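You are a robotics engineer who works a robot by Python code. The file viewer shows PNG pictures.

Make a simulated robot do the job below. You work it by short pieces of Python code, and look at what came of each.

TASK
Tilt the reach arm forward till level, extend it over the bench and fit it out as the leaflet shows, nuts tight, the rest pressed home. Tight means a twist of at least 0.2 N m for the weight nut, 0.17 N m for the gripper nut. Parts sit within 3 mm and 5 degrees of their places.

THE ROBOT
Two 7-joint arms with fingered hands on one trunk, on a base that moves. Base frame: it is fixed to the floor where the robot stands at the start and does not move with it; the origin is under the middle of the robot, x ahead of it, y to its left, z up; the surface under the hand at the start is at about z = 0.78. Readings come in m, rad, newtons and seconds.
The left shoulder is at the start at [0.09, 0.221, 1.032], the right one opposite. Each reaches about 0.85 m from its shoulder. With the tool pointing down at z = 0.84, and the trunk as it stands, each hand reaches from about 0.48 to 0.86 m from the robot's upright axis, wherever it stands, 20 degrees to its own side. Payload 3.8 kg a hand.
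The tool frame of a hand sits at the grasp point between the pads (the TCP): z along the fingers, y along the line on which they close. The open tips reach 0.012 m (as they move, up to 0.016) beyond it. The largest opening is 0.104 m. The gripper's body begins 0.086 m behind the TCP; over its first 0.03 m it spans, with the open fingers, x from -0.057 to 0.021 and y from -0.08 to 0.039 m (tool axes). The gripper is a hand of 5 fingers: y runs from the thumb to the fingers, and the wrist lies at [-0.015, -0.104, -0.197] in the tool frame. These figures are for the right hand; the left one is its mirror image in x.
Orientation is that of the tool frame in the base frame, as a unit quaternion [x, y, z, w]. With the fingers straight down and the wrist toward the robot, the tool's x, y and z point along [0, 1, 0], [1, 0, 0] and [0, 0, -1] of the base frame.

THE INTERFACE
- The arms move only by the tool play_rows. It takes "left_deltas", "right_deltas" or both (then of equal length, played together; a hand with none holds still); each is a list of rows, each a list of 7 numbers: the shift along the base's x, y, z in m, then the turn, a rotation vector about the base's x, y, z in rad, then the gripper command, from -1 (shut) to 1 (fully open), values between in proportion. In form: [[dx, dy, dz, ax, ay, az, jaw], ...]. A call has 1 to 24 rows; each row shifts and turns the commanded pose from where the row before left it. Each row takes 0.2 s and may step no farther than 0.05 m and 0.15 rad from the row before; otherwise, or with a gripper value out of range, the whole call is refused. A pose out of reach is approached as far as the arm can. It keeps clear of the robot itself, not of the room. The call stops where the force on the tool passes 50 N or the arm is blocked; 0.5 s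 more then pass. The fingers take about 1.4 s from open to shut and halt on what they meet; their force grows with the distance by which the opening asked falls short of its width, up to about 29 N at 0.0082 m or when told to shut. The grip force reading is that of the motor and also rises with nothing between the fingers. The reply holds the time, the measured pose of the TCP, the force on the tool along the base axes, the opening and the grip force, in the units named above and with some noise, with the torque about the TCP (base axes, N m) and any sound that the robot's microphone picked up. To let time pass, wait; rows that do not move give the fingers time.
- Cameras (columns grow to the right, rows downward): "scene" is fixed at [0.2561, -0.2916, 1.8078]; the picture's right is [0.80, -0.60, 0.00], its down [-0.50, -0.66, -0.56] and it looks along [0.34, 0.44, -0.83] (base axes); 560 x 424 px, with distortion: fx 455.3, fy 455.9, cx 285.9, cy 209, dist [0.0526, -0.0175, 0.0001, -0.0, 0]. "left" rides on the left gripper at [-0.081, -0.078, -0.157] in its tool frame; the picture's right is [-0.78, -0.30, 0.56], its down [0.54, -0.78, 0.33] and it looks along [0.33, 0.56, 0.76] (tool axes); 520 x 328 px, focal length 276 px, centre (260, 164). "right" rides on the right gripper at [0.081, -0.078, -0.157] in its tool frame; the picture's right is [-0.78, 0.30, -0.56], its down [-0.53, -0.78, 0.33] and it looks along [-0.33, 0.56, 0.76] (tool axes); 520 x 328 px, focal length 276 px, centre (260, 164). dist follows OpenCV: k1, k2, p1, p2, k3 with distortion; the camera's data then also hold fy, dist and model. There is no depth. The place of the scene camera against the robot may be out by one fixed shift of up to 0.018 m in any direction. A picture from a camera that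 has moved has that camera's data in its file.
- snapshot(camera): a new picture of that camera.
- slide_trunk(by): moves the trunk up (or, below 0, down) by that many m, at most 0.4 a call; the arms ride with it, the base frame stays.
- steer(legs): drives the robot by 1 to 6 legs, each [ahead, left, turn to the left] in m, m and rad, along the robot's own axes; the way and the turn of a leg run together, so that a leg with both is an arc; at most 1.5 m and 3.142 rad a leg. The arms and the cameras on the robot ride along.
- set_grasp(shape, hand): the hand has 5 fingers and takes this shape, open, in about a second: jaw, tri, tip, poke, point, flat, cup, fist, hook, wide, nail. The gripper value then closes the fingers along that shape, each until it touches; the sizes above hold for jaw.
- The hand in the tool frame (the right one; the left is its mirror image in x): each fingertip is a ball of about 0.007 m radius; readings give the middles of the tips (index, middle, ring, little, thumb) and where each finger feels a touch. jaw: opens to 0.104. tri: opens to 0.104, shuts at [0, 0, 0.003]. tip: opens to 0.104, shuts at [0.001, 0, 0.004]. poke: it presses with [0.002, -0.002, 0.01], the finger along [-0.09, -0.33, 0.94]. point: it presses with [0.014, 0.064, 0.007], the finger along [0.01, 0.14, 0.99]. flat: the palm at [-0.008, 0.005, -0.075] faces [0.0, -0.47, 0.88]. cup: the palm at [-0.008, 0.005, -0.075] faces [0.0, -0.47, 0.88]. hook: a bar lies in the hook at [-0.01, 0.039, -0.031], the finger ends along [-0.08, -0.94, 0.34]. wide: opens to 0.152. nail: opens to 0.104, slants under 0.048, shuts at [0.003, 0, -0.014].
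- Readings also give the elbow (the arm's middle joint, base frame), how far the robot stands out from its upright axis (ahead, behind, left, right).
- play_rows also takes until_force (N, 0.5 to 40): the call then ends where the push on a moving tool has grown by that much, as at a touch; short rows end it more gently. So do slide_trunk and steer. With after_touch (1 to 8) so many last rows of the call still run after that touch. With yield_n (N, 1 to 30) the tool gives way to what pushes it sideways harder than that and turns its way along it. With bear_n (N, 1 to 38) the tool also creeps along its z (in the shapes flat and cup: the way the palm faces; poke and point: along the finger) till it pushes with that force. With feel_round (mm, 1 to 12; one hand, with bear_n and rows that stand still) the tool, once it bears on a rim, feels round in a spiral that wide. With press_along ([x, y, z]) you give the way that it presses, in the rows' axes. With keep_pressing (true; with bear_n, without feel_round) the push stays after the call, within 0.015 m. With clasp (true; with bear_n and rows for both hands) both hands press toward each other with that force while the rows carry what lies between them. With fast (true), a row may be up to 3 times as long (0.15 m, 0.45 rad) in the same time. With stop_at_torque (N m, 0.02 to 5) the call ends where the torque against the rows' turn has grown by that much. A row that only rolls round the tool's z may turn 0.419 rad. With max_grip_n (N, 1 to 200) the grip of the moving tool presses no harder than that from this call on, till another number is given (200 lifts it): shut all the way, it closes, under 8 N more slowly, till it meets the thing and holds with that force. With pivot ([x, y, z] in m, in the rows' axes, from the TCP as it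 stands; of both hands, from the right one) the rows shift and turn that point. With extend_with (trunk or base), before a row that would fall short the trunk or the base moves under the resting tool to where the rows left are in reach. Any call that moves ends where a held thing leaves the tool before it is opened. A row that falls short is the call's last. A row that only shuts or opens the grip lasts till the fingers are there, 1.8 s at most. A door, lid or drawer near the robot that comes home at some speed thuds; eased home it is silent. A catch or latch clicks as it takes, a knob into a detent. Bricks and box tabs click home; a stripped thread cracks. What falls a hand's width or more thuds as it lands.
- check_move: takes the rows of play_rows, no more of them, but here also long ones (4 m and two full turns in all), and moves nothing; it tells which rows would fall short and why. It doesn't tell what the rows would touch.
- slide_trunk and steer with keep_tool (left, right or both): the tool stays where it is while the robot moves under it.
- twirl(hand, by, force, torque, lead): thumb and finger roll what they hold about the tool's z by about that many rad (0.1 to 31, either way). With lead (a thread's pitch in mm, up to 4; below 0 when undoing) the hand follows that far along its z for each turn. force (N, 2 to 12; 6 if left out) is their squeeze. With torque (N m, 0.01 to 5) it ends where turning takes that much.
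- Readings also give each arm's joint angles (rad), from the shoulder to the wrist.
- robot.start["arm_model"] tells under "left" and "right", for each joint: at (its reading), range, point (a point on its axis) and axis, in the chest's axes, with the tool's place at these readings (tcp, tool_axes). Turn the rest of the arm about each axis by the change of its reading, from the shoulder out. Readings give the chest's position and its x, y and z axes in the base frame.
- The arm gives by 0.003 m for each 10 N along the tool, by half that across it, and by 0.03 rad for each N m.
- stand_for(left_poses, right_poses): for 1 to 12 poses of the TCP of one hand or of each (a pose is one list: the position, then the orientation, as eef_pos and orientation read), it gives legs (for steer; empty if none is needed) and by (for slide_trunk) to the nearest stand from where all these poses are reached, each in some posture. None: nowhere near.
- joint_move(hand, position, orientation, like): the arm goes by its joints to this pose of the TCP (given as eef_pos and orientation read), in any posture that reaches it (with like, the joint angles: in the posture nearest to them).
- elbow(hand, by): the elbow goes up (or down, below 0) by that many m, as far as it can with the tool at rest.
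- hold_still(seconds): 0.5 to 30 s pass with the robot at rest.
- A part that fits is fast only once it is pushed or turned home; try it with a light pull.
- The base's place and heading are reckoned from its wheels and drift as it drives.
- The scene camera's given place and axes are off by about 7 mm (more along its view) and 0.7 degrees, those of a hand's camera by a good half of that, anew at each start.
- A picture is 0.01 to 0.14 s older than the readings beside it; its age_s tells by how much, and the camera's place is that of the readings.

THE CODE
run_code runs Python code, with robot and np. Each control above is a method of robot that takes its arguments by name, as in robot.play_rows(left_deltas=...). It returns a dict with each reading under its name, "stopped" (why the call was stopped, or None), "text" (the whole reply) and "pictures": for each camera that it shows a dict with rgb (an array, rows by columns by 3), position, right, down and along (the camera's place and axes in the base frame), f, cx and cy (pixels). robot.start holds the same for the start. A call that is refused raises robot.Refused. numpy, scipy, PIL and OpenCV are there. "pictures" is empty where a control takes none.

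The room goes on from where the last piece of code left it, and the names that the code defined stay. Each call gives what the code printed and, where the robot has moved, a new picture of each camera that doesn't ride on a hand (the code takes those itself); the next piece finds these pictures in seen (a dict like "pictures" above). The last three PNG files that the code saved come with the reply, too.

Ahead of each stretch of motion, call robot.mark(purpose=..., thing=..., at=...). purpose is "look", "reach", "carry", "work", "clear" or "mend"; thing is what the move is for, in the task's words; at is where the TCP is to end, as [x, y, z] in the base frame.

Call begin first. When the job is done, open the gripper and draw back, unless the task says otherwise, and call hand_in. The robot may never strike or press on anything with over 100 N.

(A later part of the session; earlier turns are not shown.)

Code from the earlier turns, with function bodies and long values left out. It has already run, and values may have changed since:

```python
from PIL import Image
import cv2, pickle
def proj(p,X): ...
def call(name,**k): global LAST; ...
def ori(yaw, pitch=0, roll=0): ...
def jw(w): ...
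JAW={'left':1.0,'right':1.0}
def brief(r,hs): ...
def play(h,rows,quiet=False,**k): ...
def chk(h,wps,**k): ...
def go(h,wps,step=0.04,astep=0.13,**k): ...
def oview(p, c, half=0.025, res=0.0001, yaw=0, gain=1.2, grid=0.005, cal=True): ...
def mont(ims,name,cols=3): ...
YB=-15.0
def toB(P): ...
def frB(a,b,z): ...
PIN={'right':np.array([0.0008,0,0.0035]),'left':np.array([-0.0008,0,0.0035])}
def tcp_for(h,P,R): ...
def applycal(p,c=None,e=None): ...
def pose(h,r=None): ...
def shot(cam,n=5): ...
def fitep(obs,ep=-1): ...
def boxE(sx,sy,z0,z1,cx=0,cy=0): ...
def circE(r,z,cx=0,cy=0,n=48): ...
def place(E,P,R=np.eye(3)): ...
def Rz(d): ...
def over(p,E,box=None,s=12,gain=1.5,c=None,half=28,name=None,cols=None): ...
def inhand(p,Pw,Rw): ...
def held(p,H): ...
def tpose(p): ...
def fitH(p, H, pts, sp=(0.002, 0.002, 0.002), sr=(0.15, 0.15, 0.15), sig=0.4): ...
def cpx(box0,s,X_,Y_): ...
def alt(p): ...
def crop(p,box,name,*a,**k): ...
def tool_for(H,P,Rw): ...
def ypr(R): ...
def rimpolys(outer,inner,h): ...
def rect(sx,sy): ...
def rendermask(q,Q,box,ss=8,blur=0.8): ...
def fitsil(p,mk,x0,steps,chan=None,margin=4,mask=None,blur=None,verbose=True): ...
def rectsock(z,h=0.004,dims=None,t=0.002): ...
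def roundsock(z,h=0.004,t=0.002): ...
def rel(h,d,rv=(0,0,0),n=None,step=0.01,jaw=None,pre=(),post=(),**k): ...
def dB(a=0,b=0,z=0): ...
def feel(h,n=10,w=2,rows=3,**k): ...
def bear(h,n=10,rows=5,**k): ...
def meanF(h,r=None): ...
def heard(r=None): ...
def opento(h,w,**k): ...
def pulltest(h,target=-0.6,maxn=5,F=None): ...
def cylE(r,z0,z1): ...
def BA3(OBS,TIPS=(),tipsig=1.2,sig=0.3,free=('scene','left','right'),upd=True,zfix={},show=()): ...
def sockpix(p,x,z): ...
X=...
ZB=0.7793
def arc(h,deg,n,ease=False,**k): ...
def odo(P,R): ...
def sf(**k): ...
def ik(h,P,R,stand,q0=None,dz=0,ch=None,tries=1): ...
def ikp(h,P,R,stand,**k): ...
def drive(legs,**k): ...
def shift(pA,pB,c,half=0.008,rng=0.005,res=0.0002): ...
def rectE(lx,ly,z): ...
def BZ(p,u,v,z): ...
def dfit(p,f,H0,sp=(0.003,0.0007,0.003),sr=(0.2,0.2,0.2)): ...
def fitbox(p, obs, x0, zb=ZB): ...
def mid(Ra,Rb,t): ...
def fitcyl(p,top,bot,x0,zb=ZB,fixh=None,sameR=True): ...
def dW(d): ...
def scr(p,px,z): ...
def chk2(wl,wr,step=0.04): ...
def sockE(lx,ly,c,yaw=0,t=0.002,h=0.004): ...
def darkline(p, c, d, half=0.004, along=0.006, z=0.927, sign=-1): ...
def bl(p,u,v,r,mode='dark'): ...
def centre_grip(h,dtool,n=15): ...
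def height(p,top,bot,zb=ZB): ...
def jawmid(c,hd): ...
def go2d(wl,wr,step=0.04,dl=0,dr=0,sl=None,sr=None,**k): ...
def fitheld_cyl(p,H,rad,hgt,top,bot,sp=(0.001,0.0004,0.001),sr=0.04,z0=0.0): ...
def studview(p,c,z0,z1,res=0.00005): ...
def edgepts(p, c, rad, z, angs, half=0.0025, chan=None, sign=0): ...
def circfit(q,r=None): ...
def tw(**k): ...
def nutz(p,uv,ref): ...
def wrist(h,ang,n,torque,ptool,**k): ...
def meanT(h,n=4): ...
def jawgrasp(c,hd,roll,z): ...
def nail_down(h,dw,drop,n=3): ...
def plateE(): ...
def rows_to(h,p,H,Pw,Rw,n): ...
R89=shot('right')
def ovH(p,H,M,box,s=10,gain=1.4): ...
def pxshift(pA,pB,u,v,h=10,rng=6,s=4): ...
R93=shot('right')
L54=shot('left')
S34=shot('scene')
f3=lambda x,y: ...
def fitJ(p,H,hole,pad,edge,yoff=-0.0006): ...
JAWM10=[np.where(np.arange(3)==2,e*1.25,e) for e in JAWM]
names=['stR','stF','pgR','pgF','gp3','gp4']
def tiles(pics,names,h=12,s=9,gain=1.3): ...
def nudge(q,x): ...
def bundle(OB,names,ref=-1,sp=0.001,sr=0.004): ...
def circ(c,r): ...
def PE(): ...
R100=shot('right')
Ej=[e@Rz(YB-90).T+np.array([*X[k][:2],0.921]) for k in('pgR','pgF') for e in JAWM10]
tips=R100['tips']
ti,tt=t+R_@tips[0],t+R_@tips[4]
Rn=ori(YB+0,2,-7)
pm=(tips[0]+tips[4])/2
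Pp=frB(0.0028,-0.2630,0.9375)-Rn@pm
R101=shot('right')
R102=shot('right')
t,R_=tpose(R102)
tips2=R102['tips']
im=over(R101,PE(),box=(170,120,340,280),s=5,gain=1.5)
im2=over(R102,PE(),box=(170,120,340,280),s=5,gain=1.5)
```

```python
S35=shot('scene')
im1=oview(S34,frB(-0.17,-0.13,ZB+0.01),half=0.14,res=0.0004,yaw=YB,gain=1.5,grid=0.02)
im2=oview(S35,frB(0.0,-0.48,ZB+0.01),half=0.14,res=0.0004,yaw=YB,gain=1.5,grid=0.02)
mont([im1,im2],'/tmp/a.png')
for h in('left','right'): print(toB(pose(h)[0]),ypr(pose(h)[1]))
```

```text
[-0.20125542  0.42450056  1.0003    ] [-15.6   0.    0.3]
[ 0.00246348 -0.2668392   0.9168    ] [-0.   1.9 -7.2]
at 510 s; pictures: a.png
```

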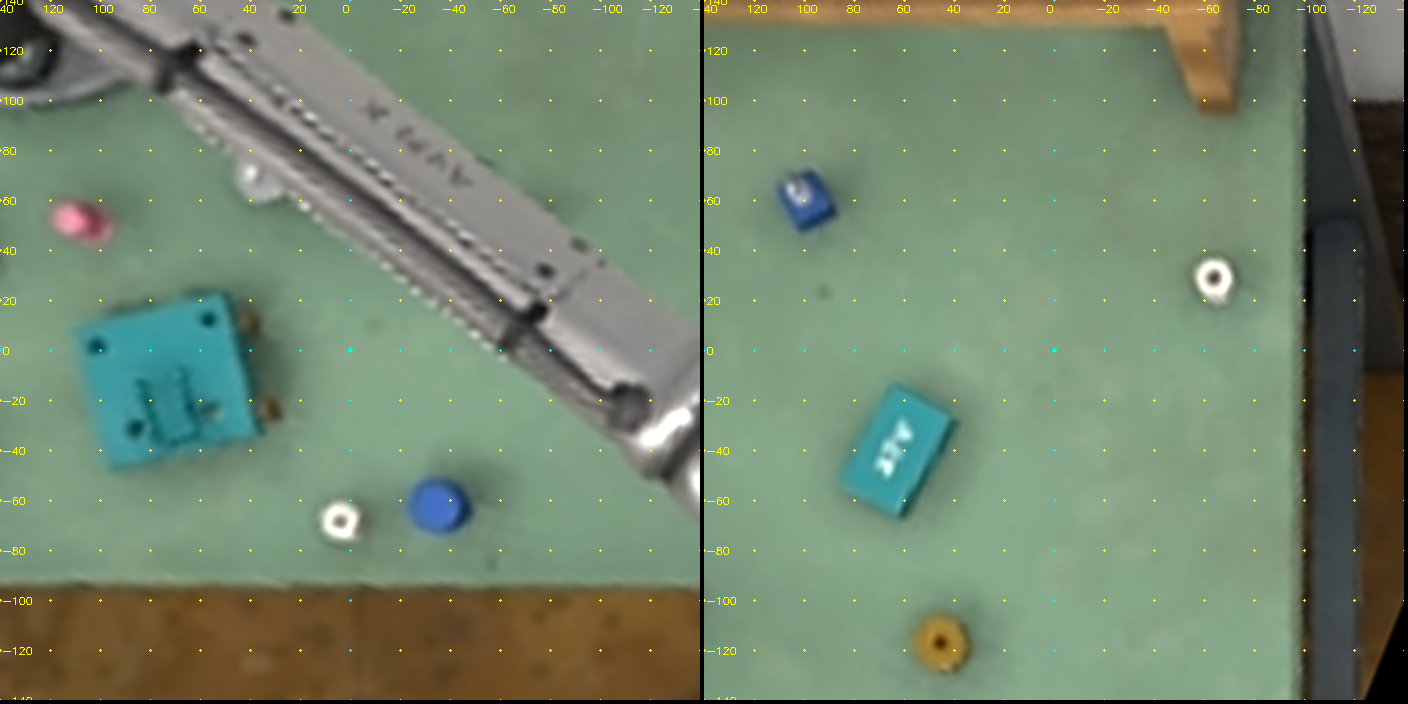

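```python
def sideview(p,x0,res=0.00025,yr=(-0.07,0.07),zr=(-0.07,0.02),gain=1.4):
    t,R_=tpose(p);q=applycal(p)
    Y,Z=np.meshgrid(np.arange(yr[0],yr[1],res),np.arange(zr[0],zr[1],res))
    Pw=np.stack([np.full_like(Y,x0),Y,Z],-1)@R_.T+t
    uv=proj(q,Pw).astype(np.float32)
    im=np.clip(cv2.remap(p['rgbf'].astype(np.float32),uv[...,0],uv[...,1],cv2.INTER_CUBIC)*gain,0,255).astype(np.uint8)
    for y in np.arange(-0.06,0.061,0.01):
        for z in np.arange(-0.06,0.011,0.01):
            cv2.circle(im,(int((y-yr[0])/res),int((z-zr[0])/res)),1,(255,255,0),-1)
        cv2.putText(im,'%d'%round(y*1000),(int((y-yr[0])/res)-10,10),0,0.35,(255,255,0),1)
    for z in np.arange(-0.06,0.011,0.01): cv2.putText(im,'%d'%round(z*1000),(0,int((z-zr[0])/res)+4),0,0.35,(255,255,0),1)
    for k in (0,4): cv2.circle(im,(int((p['tips'][k][1]-yr[0])/res),int((p['tips'][k][2]-zr[0])/res)),int(0.007/res),(0,255,255),1)
    return im
mont([sideview(R89,0.002),sideview(L54,-0.001),sideview(R93,0.002)],'/tmp/a.png')
```

```text
at 510 s; pictures: a.png
```

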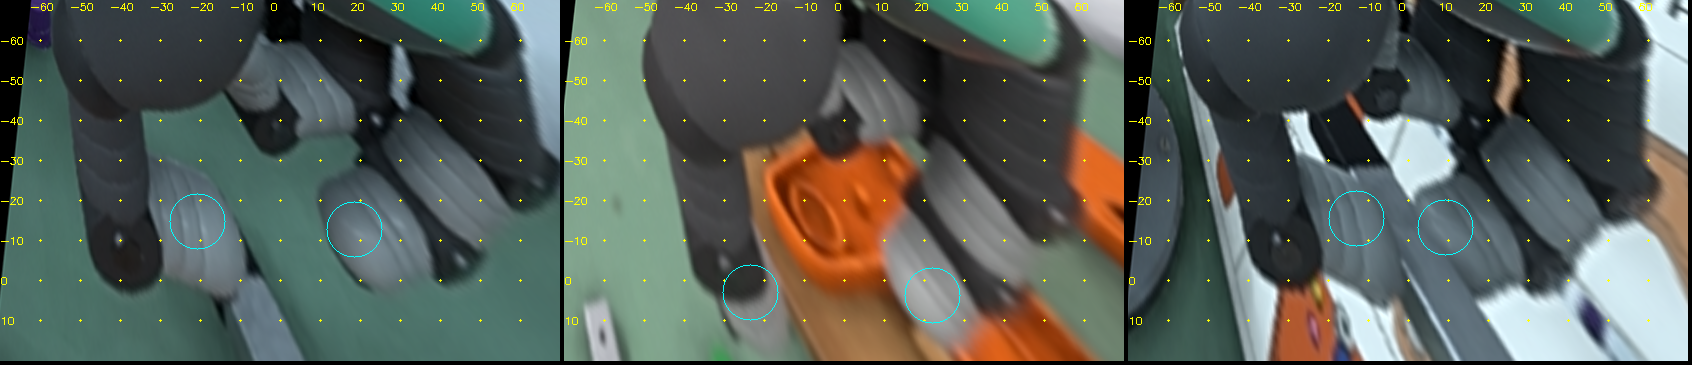

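```python
robot.mark(purpose='clear',thing='grey jaws',at=[float(v) for v in frB(0.0,-0.29,0.975)])
P0,R0=pose('right')
go('right',[(P0+[0,0,0.02],R0,JAW['right']),(frB(-0.005,-0.30,0.975),ori(YB,0,0),JAW['right'])],step=0.03)
R103=shot('right')
r=call('set_grasp',shape='tip',hand='right');JAW['right']=1.0
Ej=[e@Rz(YB-90).T+np.array([*X[k][:2],0.922]) for k in('pgR','pgF') for e in JAWM10]
im=over(R103,PE(),box=(120,110,310,270),s=5,gain=1.5)
im2=over(R103,Ej,box=(120,110,310,270),s=5,gain=1.5)
mont([im,im2],'/tmp/a.png')
```

```text
right p [0.677  0.0053 0.976 ] F [-0.2, 0.0, -0.1] T [-0.01, 0.0, 0.02] w 0.0154 gf 0.1 q [2.009, 0.888, -1.377, 1.658, 1.246, -1.401, 0.759]
stopped: None | time_s: 510.8 | right joints allow a turn about the tool's z of: [2.094, -1.92]
at 512 s; pictures: scene, a.png
```

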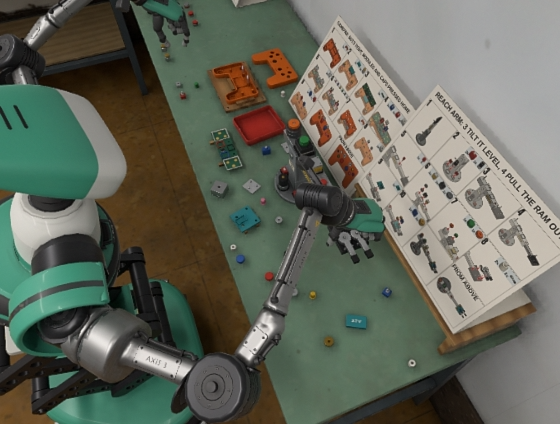

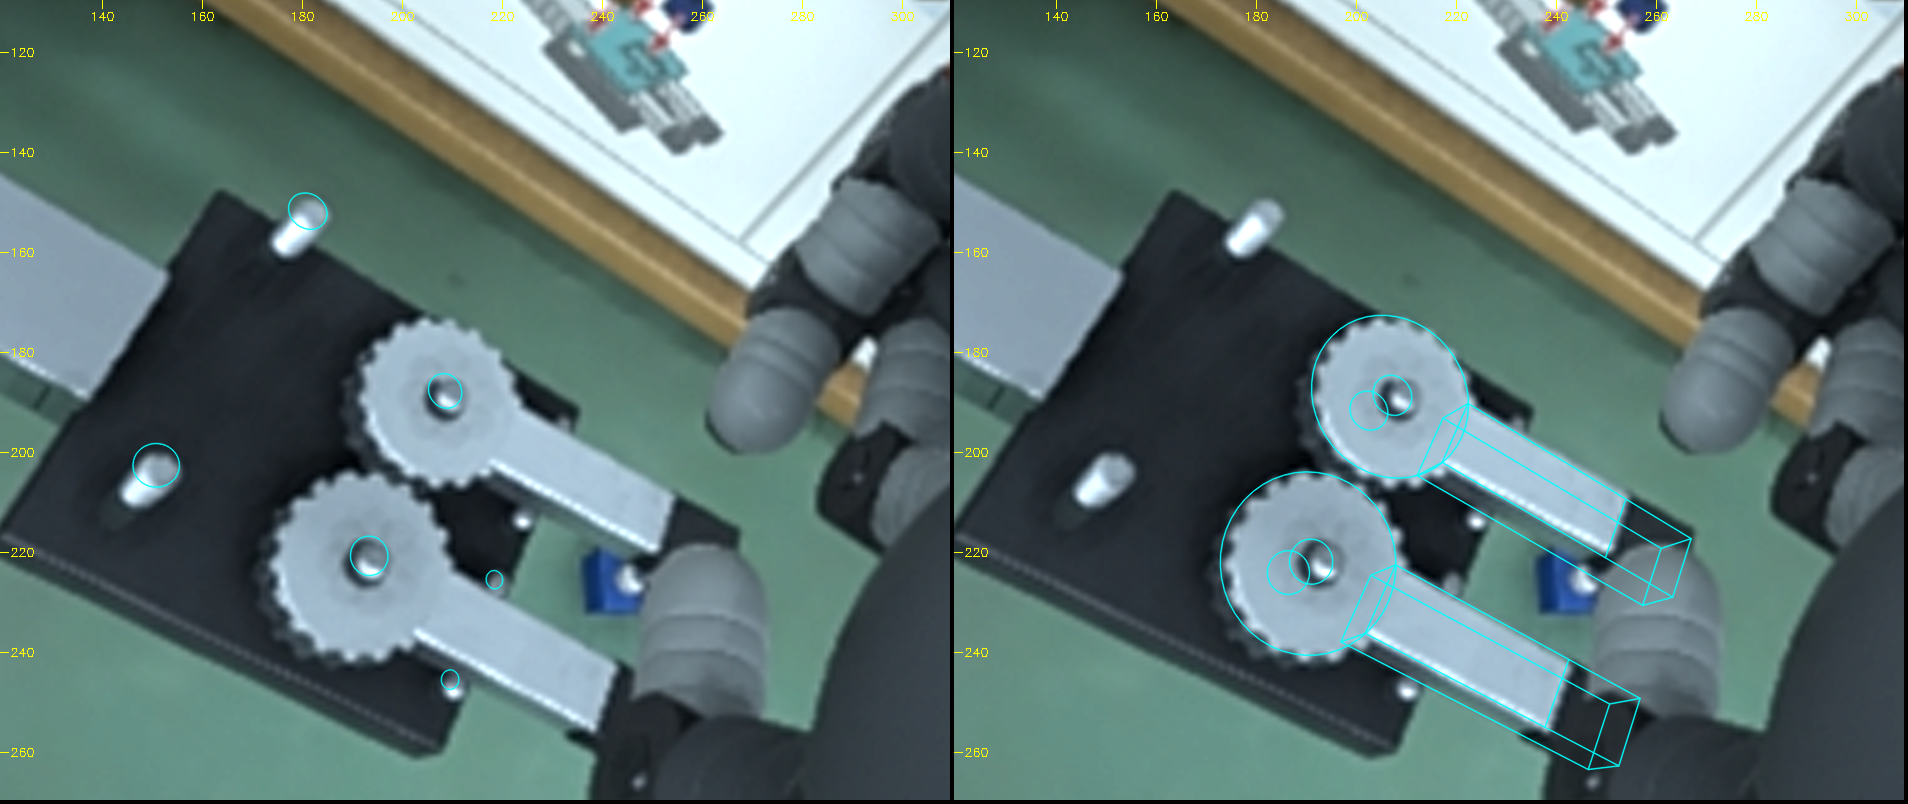

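```python
print(PIN)
RL=ori(YB-30,0,0);RR=ori(YB+0,0,0)
gL=tcp_for('left',np.array([*X['wsp'][:2],ZB+0.0085]),RL);gR=tcp_for('right',frB(0.0295,-0.544,ZB+0.0085),RR)
print(toB(gL),toB(gR))
PL,RL0=pose('left');PR,RR0=pose('right')
wl=[(frB(-0.225,0.05,0.93),mid(RL0,RL,0.7),jw(0.028)),(gL+dB(0,0.02,0.06),RL,jw(0.028)),(gL+[0,0,0.03],RL,jw(0.028))]
wr=[(frB(0.0,-0.42,0.95),RR,jw(0.05)),(gR+dB(-0.005,0.015,0.07),RR,jw(0.028)),(gR+[0,0,0.03],RR,jw(0.028))]
print(chk2(wl,wr) if 0 else '')
chk('left',wl);chk('right',wr);
```

```text
{'right': array([0.0008, 0.    , 0.0035]), 'left': array([-0.0008,  0.    ,  0.0035])}
[-0.23826297 -0.12567469  0.7913    ] [ 0.0295 -0.5448  0.7913]

left 16 rows: every row is in reach
left fingertips at the last pose, as now bent (base frame): [[0.515, 0.221, 0.817], [0.503, 0.245, 0.868], [0.512, 0.26, 0.877], [0.52, 0.268, 0.883], [0.483, 0.253, 0.818]]
right 9 rows: every row is in reach
right fingertips at the last pose, as now bent (base frame): [[0.703, -0.255, 0.818], [0.641, -0.247, 0.868], [0.633, -0.262, 0.876], [0.63, -0.273, 0.882], [0.59, -0.224, 0.818]]
at 514 s; pictures: scene
```

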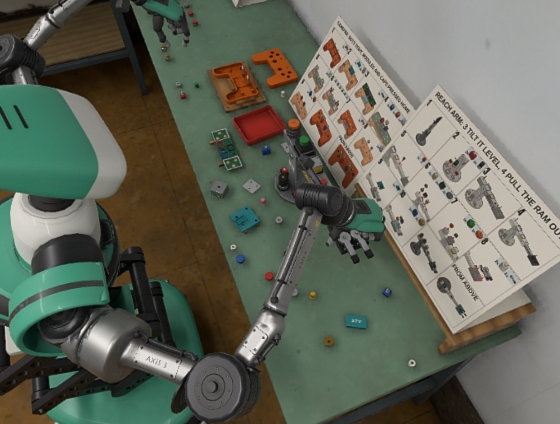

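```python
robot.mark(purpose='reach',thing='white spacers',at=[float(v) for v in gL])
r=go2d(wl,wr,step=0.04,sr=0.03)
L55=shot('left');R104=shot('right')
a=oview(L55,np.array([*X['wsp'][:2],ZB+0.01]),half=0.025,res=0.0001,yaw=YB,gain=1.0)
b=oview(R104,frB(0.0295,-0.544,ZB+0.01),half=0.025,res=0.0001,yaw=YB,gain=1.0)
mont([a,b],'/tmp/a.png')
im=crop(L55,(0,0,520,328),'/tmp/t.png',3,gain=1.3);Image.fromarray(im).save('/tmp/b2.png')
```

```text
16 None [('left', [-0.2389, -0.1246, 0.822], 0.0287, [0.2, 0.7, 0.3]), ('right', [0.0288, -0.5465, 0.8204], 0.0268, [-0.7, 0.1, 0.7])] []
at 518 s; pictures: scene, a.png, b2.png
```

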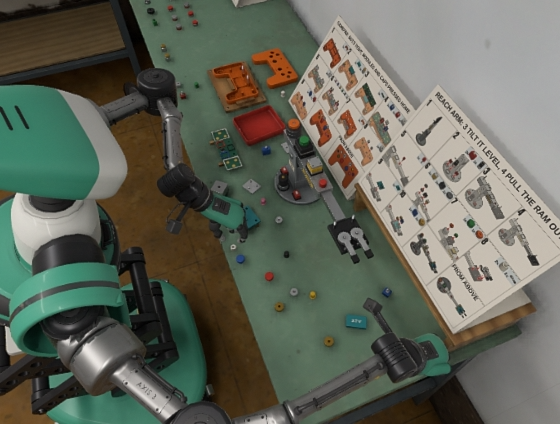

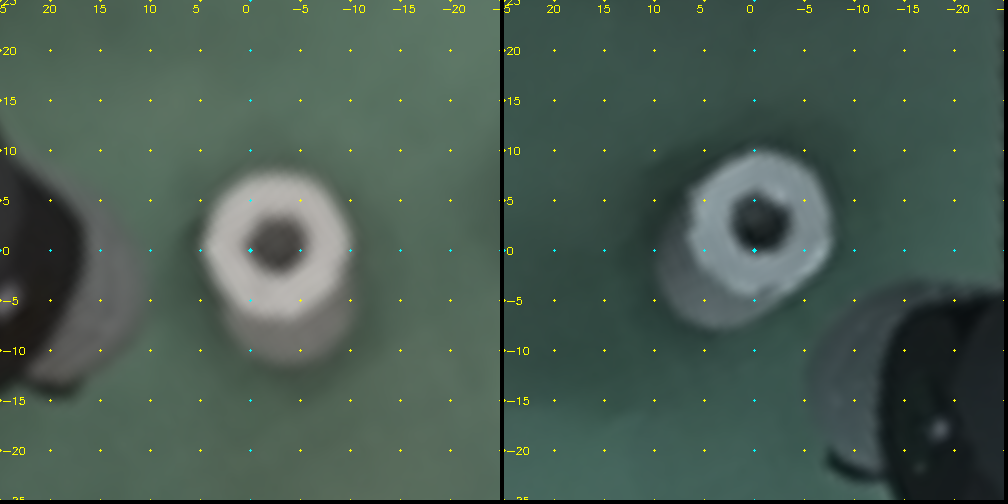

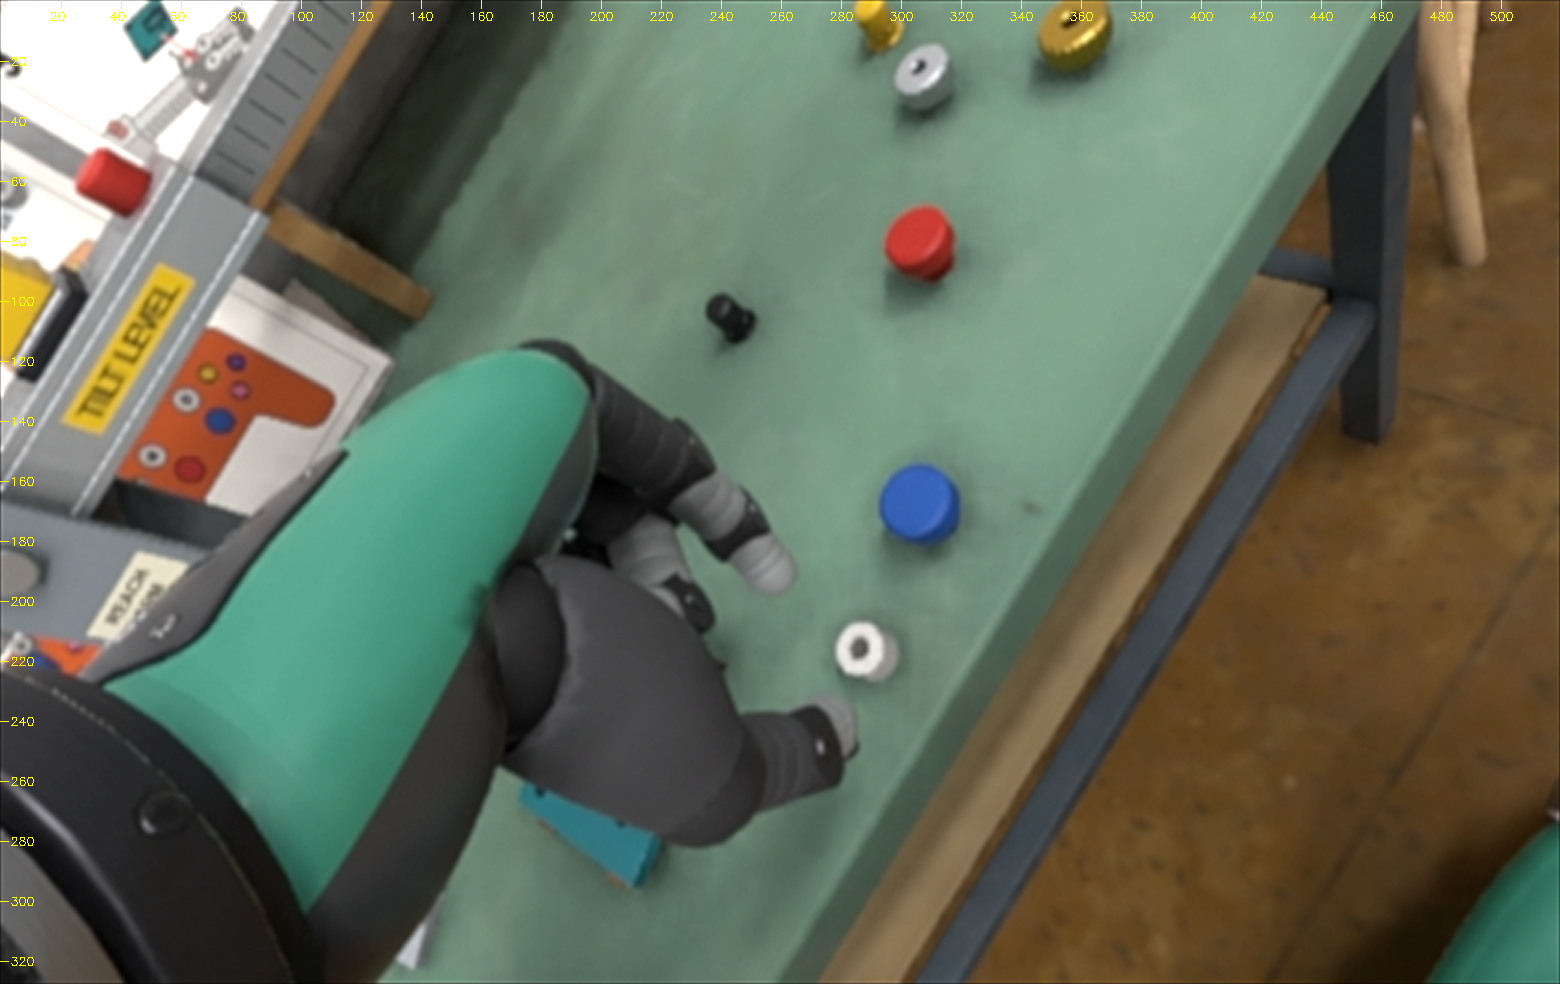

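```python
cL=np.array([*X['wsp'][:2],ZB+0.0077])+dB(0.0005,-0.0027,0);cR=frB(0.0295+0.0027,-0.544-0.0007,ZB+0.0077)
def pinch(p):
    t,R_=tpose(p);return t+R_@PIN[p['cam']]
def down_rows(h,p,c,n=3):
    d=dW(c-pinch(p));f=[0.6,0.3,0.1]
    return [[float(d[0]*f[i]),float(d[1]*f[i]),float(d[2]*[0.4,0.4,0.2][i]),0,0,0,JAW[h]] for i in range(3)]
a=down_rows('left',L55,cL);b=down_rows('right',R104,cR);print(np.round(np.sum(a,0)[:3],4),np.round(np.sum(b,0)[:3],4))
r=call('play_rows',left_deltas=a,right_deltas=b);brief(r,['left','right'])
L56=shot('left');R105=shot('right')
ims=[]
for p,psi in((L56,-30),(R105,0)):
    pc_=pinch(p);print(toB(pc_),p['tips'][[0,4]]);ims.append(oview(p,np.array([*pc_[:2],ZB+0.0095]),half=0.03,res=0.0001,yaw=YB+psi,gain=1.1))
mont(ims,'/tmp/a.png')
```

```text
[ 0.0001 -0.003  -0.0322] [ 0.0023 -0.0008 -0.0301]
left p [0.4971 0.2308 0.7915] F [0.2, 0.2, 6.3] T [0.0, 0.05, 0.0] w 0.0291 gf 0.0 q [1.609, 0.567, -1.522, 2.313, 0.75, -1.419, 1.236]
right p [ 0.6486 -0.2429  0.7928] F [-0.4, -0.5, 4.0] T [-0.01, -0.03, 0.0] w 0.0271 gf 0.1 q [1.656, 1.112, -1.405, 1.196, 1.445, -0.881, 0.093]
stopped: None | time_s: 519.1 | left_touch: [[-0.0039, 0.0233, 0.0122], -, -, -, [-0.0037, -0.0252, 0.0112]] | right_touch: [[0.0033, 0.0236, 0.012], -, -, -, [0.0034, -0.0263, 0.0119]] | left joints allow a turn about the tool's z of: [4.014, -1.745] | right joints allow a turn about the tool's z of: [1.745, -0.698]
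[-0.23908032 -0.12828746  0.78874456] [[ 0.      0.0212  0.0035]
 [-0.0003 -0.0216  0.0028]]
[ 0.03213912 -0.54516251  0.78902139] [[-0.0006  0.0206  0.0043]
 [-0.0002 -0.0219  0.0034]]
at 519 s; pictures: scene, a.png
```

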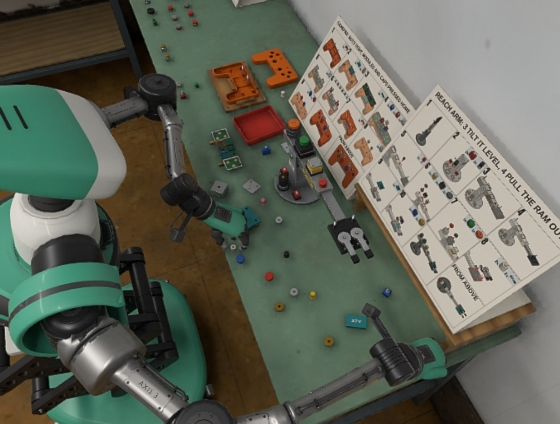

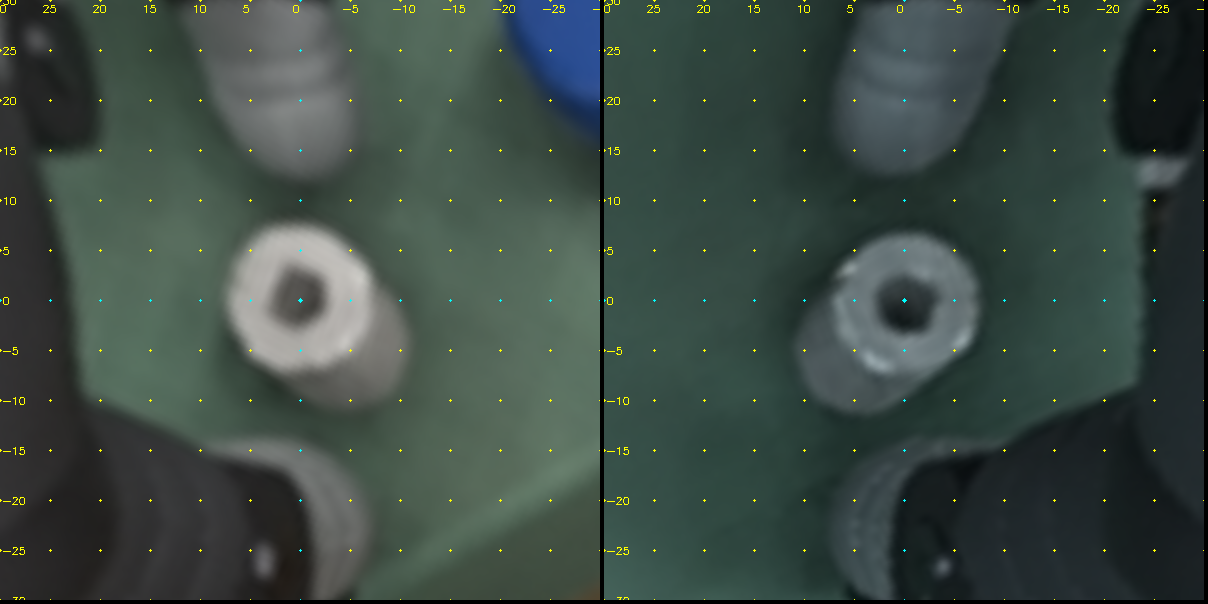

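```python
r=call('play_rows',left_deltas=[[0,0,0.0016,0,0,0,JAW['left']],[0,0,0,0,0,0,-1]],right_deltas=[[0,0,0.0009,0,0,0,JAW['right']],[0,0,0,0,0,0,-1]],max_grip_n=7);JAW['left']=JAW['right']=-1;brief(r,['left','right'])
L57=shot('left');R106=shot('right')
robot.mark(purpose='carry',thing='white spacers',at=[float(v) for v in frB(-0.02,-0.2388,0.925)])
r=call('play_rows',left_deltas=[[0,0,0.008,0,0,0,-1]]*3,right_deltas=[[0,0,0.008,0,0,0,-1]]*3);brief(r,['left','right'])
L58=shot('left');R107=shot('right')
ims=[]
for p in (L57,L58): ims.append(crop(p,(235,170,305,250),'/tmp/t.png',6,gain=1.1))
for p in (R106,R107): ims.append(crop(p,(215,170,285,250),'/tmp/t.png',6,gain=1.5))
mont(ims,'/tmp/a.png')
```

```text
left p [0.4976 0.2305 0.792 ] F [1.3, -1.3, 3.5] T [-0.06, -0.07, 0.01] w 0.0169 gf 0.0 q [1.611, 0.567, -1.52, 2.313, 0.752, -1.421, 1.237]
right p [ 0.6506 -0.2426  0.7931] F [2.1, -1.0, 3.8] T [0.0, -0.11, 0.03] w 0.0099 gf 0.0 q [1.658, 1.112, -1.403, 1.196, 1.445, -0.883, 0.094]
stopped: None | time_s: 519.9 | left_touch: [[-0.0037, 0.0187, 0.0131], -, -, -, -] | right_touch: [[0.0032, 0.0169, 0.0132], -, -, -, -] | left joints allow a turn about the tool's z of: [4.014, -1.745] | right joints allow a turn about the tool's z of: [1.745, -0.698]
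left p [0.4965 0.2301 0.8138] F [-0.1, 0.4, -0.9] T [0.0, -0.01, 0.03] w 0.0056 gf 6.7 q [1.642, 0.56, -1.468, 2.321, 0.822, -1.457, 1.223]
right p [ 0.6479 -0.2416  0.8147] F [0.2, 0.4, -0.6] T [0.02, -0.01, -0.02] w 0.0046 gf 6.6 q [1.735, 1.126, -1.447, 1.213, 1.464, -0.923, 0.099]
stopped: None | time_s: 521.3 | left_touch: [[-0.0006, 0.0073, 0.0042], -, -, -, [0.0002, -0.0057, 0.0029]] | right_touch: [[0.0014, 0.0062, 0.0042], -, -, -, [0.0003, -0.0067, 0.0028]] | left joints allow a turn about the tool's z of: [4.014, -1.745] | right joints allow a turn about the tool's z of: [1.92, -0.698]
at 521 s; pictures: scene, a.png
```

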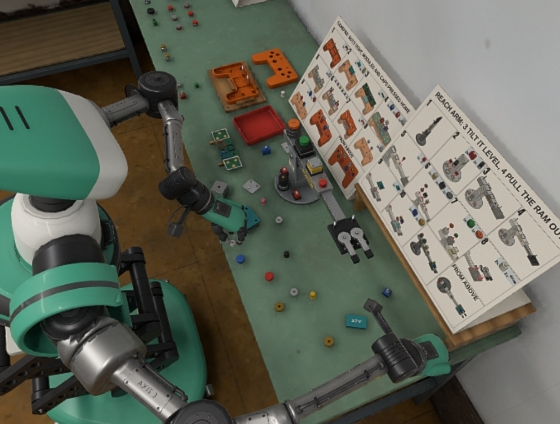

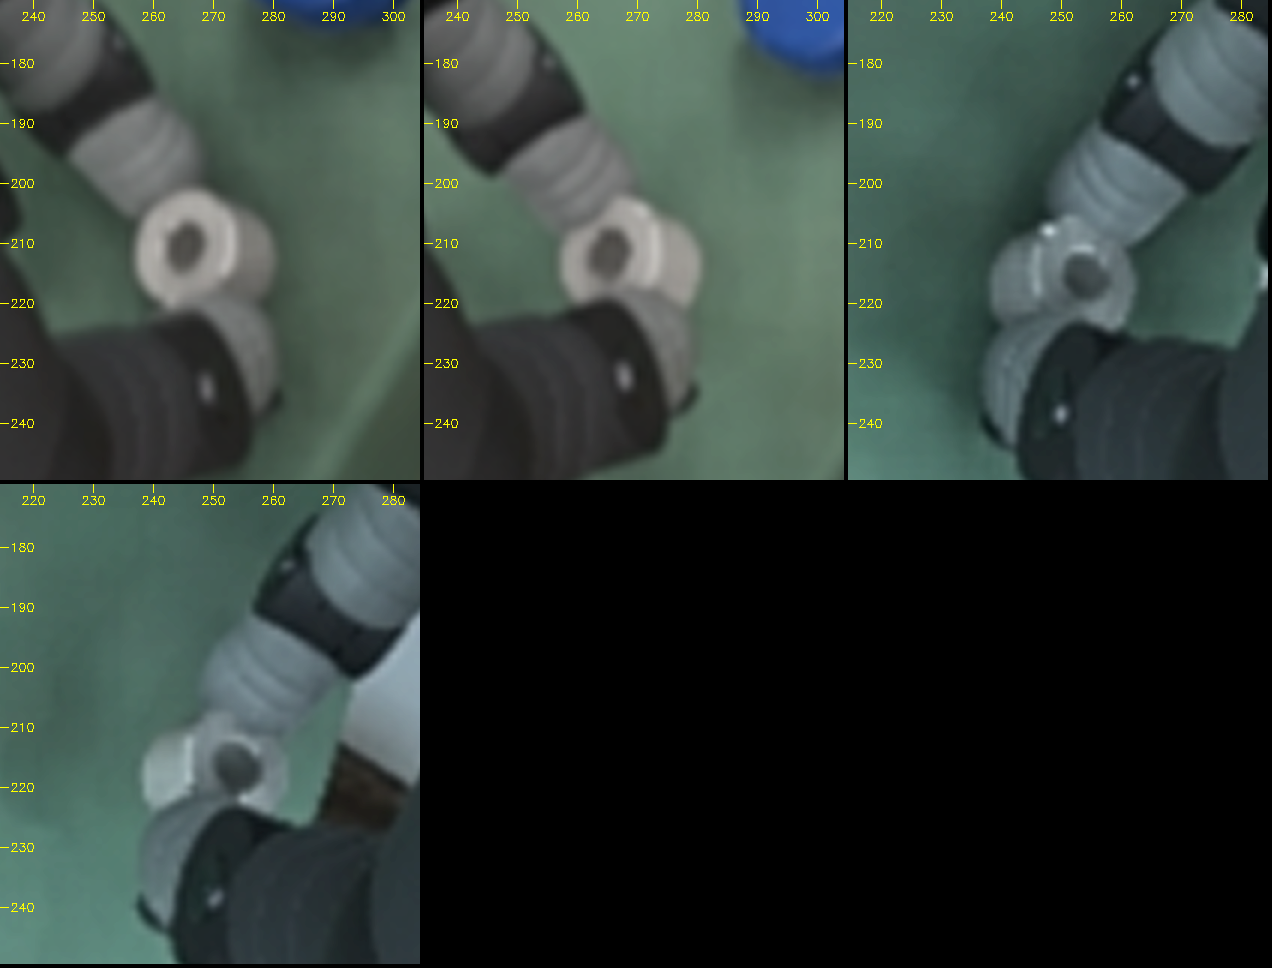

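```python
for p in (L57,L58,R106,R107): print(np.round(p['tips'][[0,4]]*1000,1).tolist())
def spE(h=0.0095,r=0.0071,rh=0.003): return [circ([0,0,0],r),circ([0,0,h],r),circ([0,0,h],rh)]
HSL=inhand(L56,np.array([*pinch(L56)[:2],ZB])+Rz(YB-30)@np.array([0.0003,0.0002,0]),np.eye(3))
HSR=inhand(R105,np.array([*pinch(R105)[:2],ZB])+Rz(YB)@np.array([-0.0003,-0.0002,0]),np.eye(3))
print(HSL[0],HSR[0])
ims=[ovH(L56,HSL,spE(),(245,185,295,240),s=8,gain=1.1),ovH(L58,HSL,spE(),(245,185,295,240),s=8,gain=1.1),ovH(R105,HSR,spE(),(225,190,275,245),s=8,gain=1.6),ovH(R107,HSR,spE(),(225,190,275,245),s=8,gain=1.6)]
Image.fromarray(np.concatenate(ims,1)).save('/tmp/a.png')
```

```text
[[0.3, 16.8, 4.1], [1.2, -16.0, 3.3]]
[[-1.7, 11.0, 4.7], [0.0, -12.2, 3.3]]
[[0.0, 15.3, 4.7], [-0.2, -14.6, 3.0]]
[[0.7, 9.3, 3.9], [-0.7, -12.6, 3.5]]
[-0.0005959   0.00025613  0.01294576] [ 0.00052744 -0.00029253  0.01321985]
at 521 s; pictures: a.png
```

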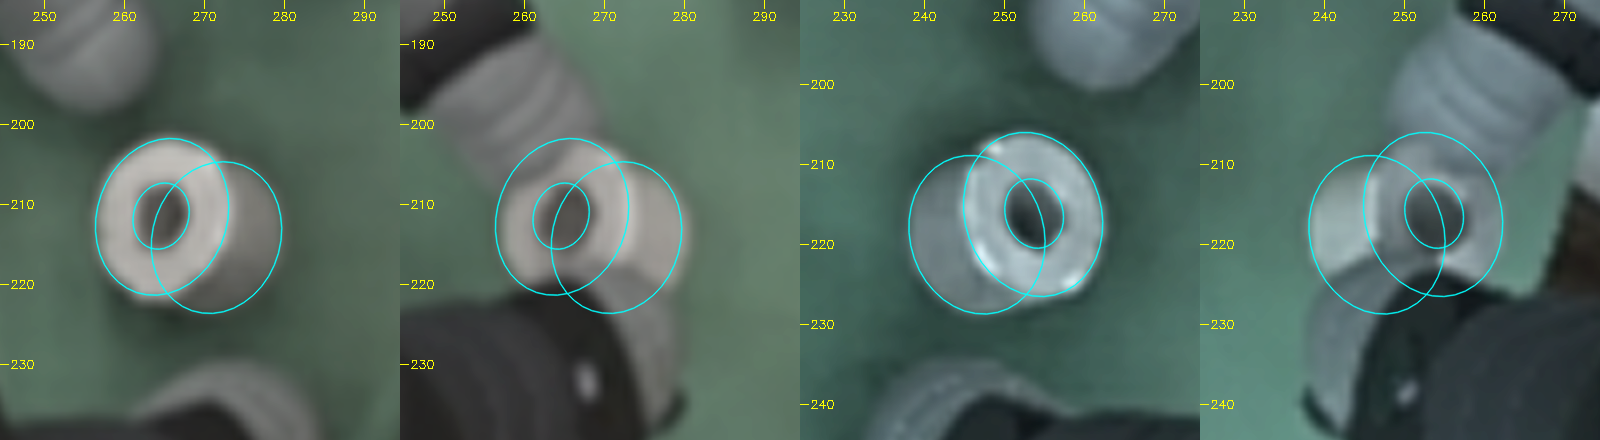

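```python
HSL=(HSL[0]+np.array([-0.0003,0,0]),HSL[1])
RLs=ori(YB-30,0,0)
Ptl=X['stF']+[0,0,0.014]-RLs@HSL[0]
PL,_=pose('left');PR,_=pose('right')
wl=[(frB(-0.21,-0.145,0.90),RLs,-1),(frB(-0.10,-0.205,0.98),RLs,-1),(Ptl,RLs,-1)]
wr=[(frB(0.015,-0.53,0.89),RR,-1),(frB(0.0,-0.47,0.97),ori(YB+5,0,0),-1)]
chk('left',wl,step=0.035);
r=go2d(wl,wr,step=0.035,sr=0.025)
L59=shot('left')
Pw,Rw=held(L59,HSL);print(toB(Pw))
im=over(L59,PE()+[e+Pw for e in spE()],box=(200,130,380,270),s=7,gain=1.2)
Image.fromarray(im).save('/tmp/a.png')
```

```text
left 11 rows: every row is in reach
left fingertips at the last pose, as now bent (base frame): [[0.688, 0.062, 0.962], [0.685, 0.079, 1.021], [0.694, 0.093, 1.029], [0.702, 0.101, 1.035], [0.673, 0.079, 0.964]]
11 None [('left', [-0.0206, -0.2363, 0.9664], 0.0052, [0.2, -0.8, 1.1]), ('right', [0.0016, -0.4712, 0.9701], 0.0046, [0.2, 1.2, -0.7])] []
[-0.02054009 -0.23954637  0.95374484]
at 524 s; pictures: scene, a.png
```

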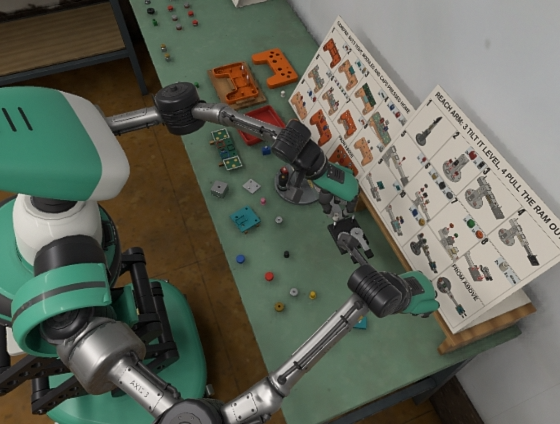

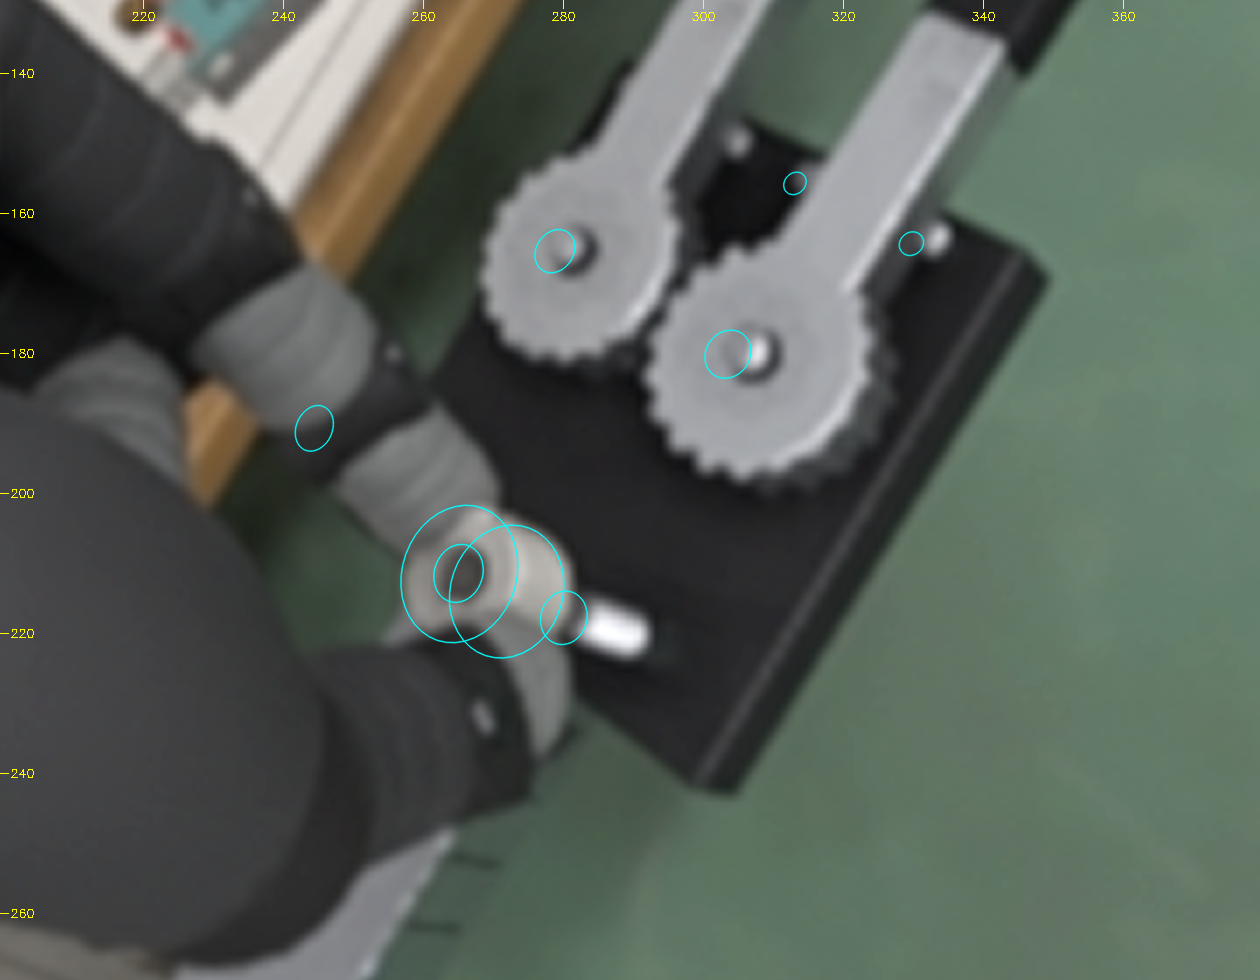

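```python
a=over(L59,[circ(X['stF'],0.0025),circ(X['stF']-[0,0,0.014],0.0025)]+[e+Pw for e in spE()],box=(252,196,302,232),s=18,gain=1.2)
b=crop(L59,(252,196,302,232),'/tmp/t.png',18,gain=1.3)
c=tiles([('L59',L59)],['stF','pgR','pgF','gp3','gp4'],h=10,s=16,gain=1.2)
top=np.concatenate([a,b],1);W=max(top.shape[1],c.shape[1]);pad=lambda im:np.pad(im,((0,0),(0,W-im.shape[1]),(0,0)))
Image.fromarray(np.concatenate([pad(top),pad(c)],0)).save('/tmp/a.png')
for k in names: print(k,np.round(proj(applycal(L59),X[k]),1))
```

```text
stR [244.4 190.7]
stF [280.  217.7]
pgR [278.8 165.4]
pgF [303.5 180.1]
gp3 [313.1 155.7]
gp4 [329.7 164.3]
at 524 s; pictures: a.png
```

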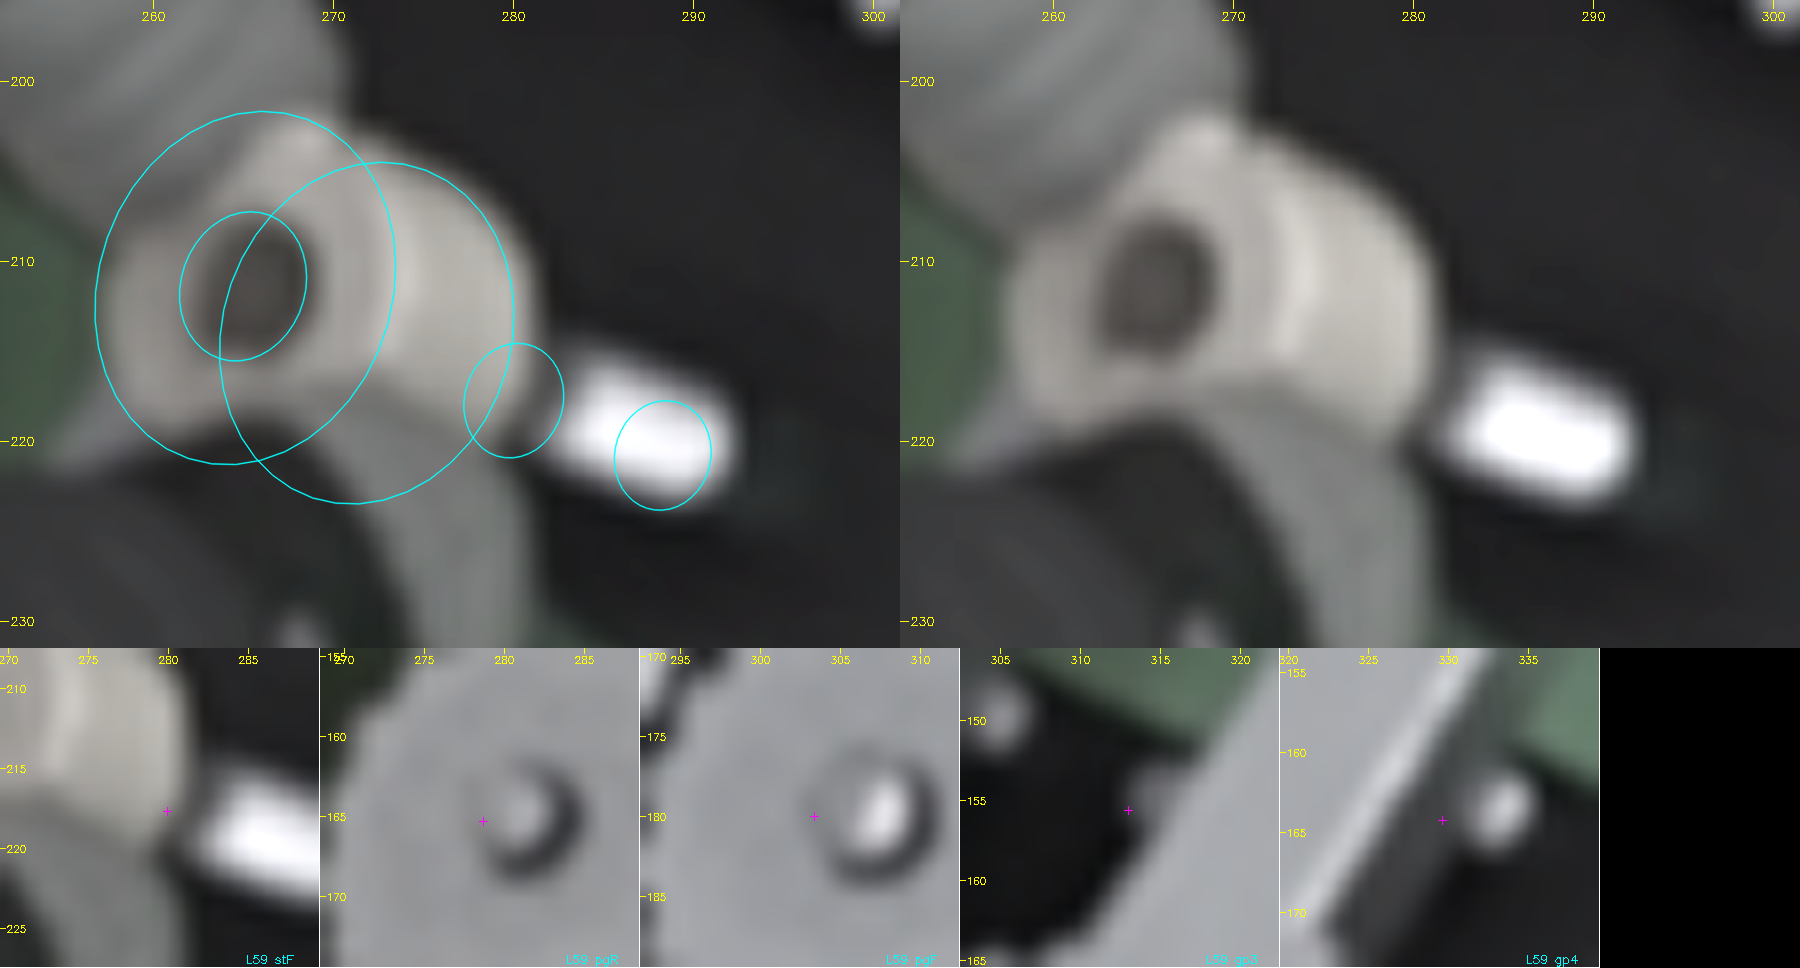

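```python
robot.mark(purpose='carry',thing='white spacer',at=[float(v) for v in frB(-0.02,-0.2388,0.925)])
r=play('left',[[*map(float,dW(dB(0.0011,0.0003,-0.006))),0,0,0,-1],[0,0,-0.004,0,0,0,-1]])
L60=shot('left');Pw,Rw=held(L60,HSL);print(toB(Pw))
a=over(L60,[circ(X['stF'],0.0025),circ(X['stF']-[0,0,0.014],0.0025)]+[e+Pw for e in spE()],box=(252,196,302,232),s=18,gain=1.2)
print(pxshift(L59,L60,268,211,7))
Image.fromarray(a).save('/tmp/a.png')
```

```text
left p [0.682 0.068 0.957] F [-0.7, 0.1, -0.3] T [-0.02, -0.01, -0.01] w 0.0053 gf 6.6 q [1.937, -0.012, -1.276, 1.122, 1.147, -1.333, 0.607]
stopped: None | time_s: 524.9 | left_touch: [[-0.0009, 0.0067, 0.0052], -, -, -, [-0.0004, -0.0056, 0.0028]] | right_touch: [[0.0022, 0.0065, 0.0054], -, -, -, [0.0005, -0.0066, 0.0031]] | left joints allow a turn about the tool's z of: [1.047, -1.047]
[-0.01801072 -0.23844186  0.94379715]
(np.float64(0.25), np.float64(-1.25), 0.95)
at 525 s; pictures: scene, a.png
```

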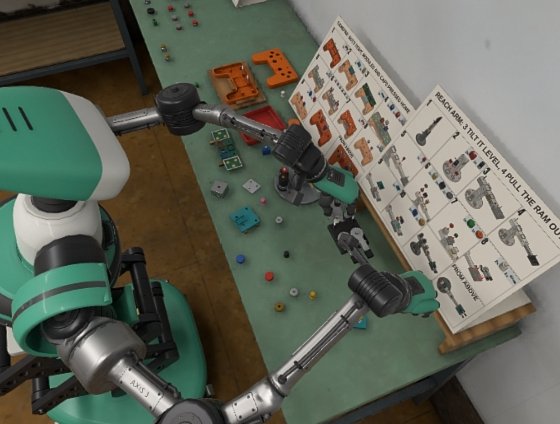

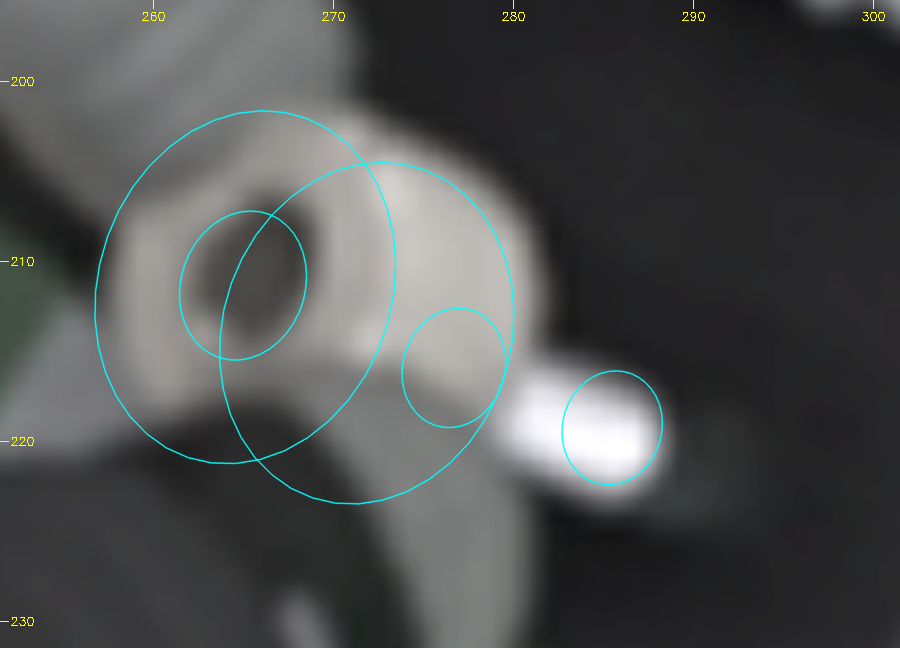

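```python
rows=[[*map(float,dW(dB(-0.0006,0.0015,-0.001))),0,0,0,-1]]+[[0,0,-0.002,0,0,0,-1]]*5
r=play('left',rows,until_force=2.5)
L61=shot('left');Pw,Rw=held(L61,HSL);print(toB(Pw))
a=over(L61,[circ(X['stF'],0.0025),circ(X['stF']-[0,0,0.014],0.0025)]+[e+Pw for e in spE()],box=(252,196,302,232),s=18,gain=1.2)
print(pxshift(L60,L61,268,210,7))
Image.fromarray(a).save('/tmp/a.png')
```

```text
left p [0.6808 0.0687 0.9461] F [-1.6, 0.1, 0.9] T [0.0, -0.02, 0.03] w 0.0053 gf 7.2 q [1.916, 0.002, -1.285, 1.148, 1.133, -1.323, 0.618]
stopped: None | time_s: 526.5 | left_touch: [[-0.0013, 0.0071, 0.0053], -, -, -, [-0.0008, -0.0059, 0.0031]] | right_touch: [[0.0006, 0.0072, 0.0053], -, -, -, [0.0011, -0.0058, 0.0033]] | left joints allow a turn about the tool's z of: [1.047, -1.047]
[-0.01972542 -0.23769352  0.93239482]
(np.float64(0.25), np.float64(-0.5), 0.95)
at 526 s; pictures: scene, a.png
```

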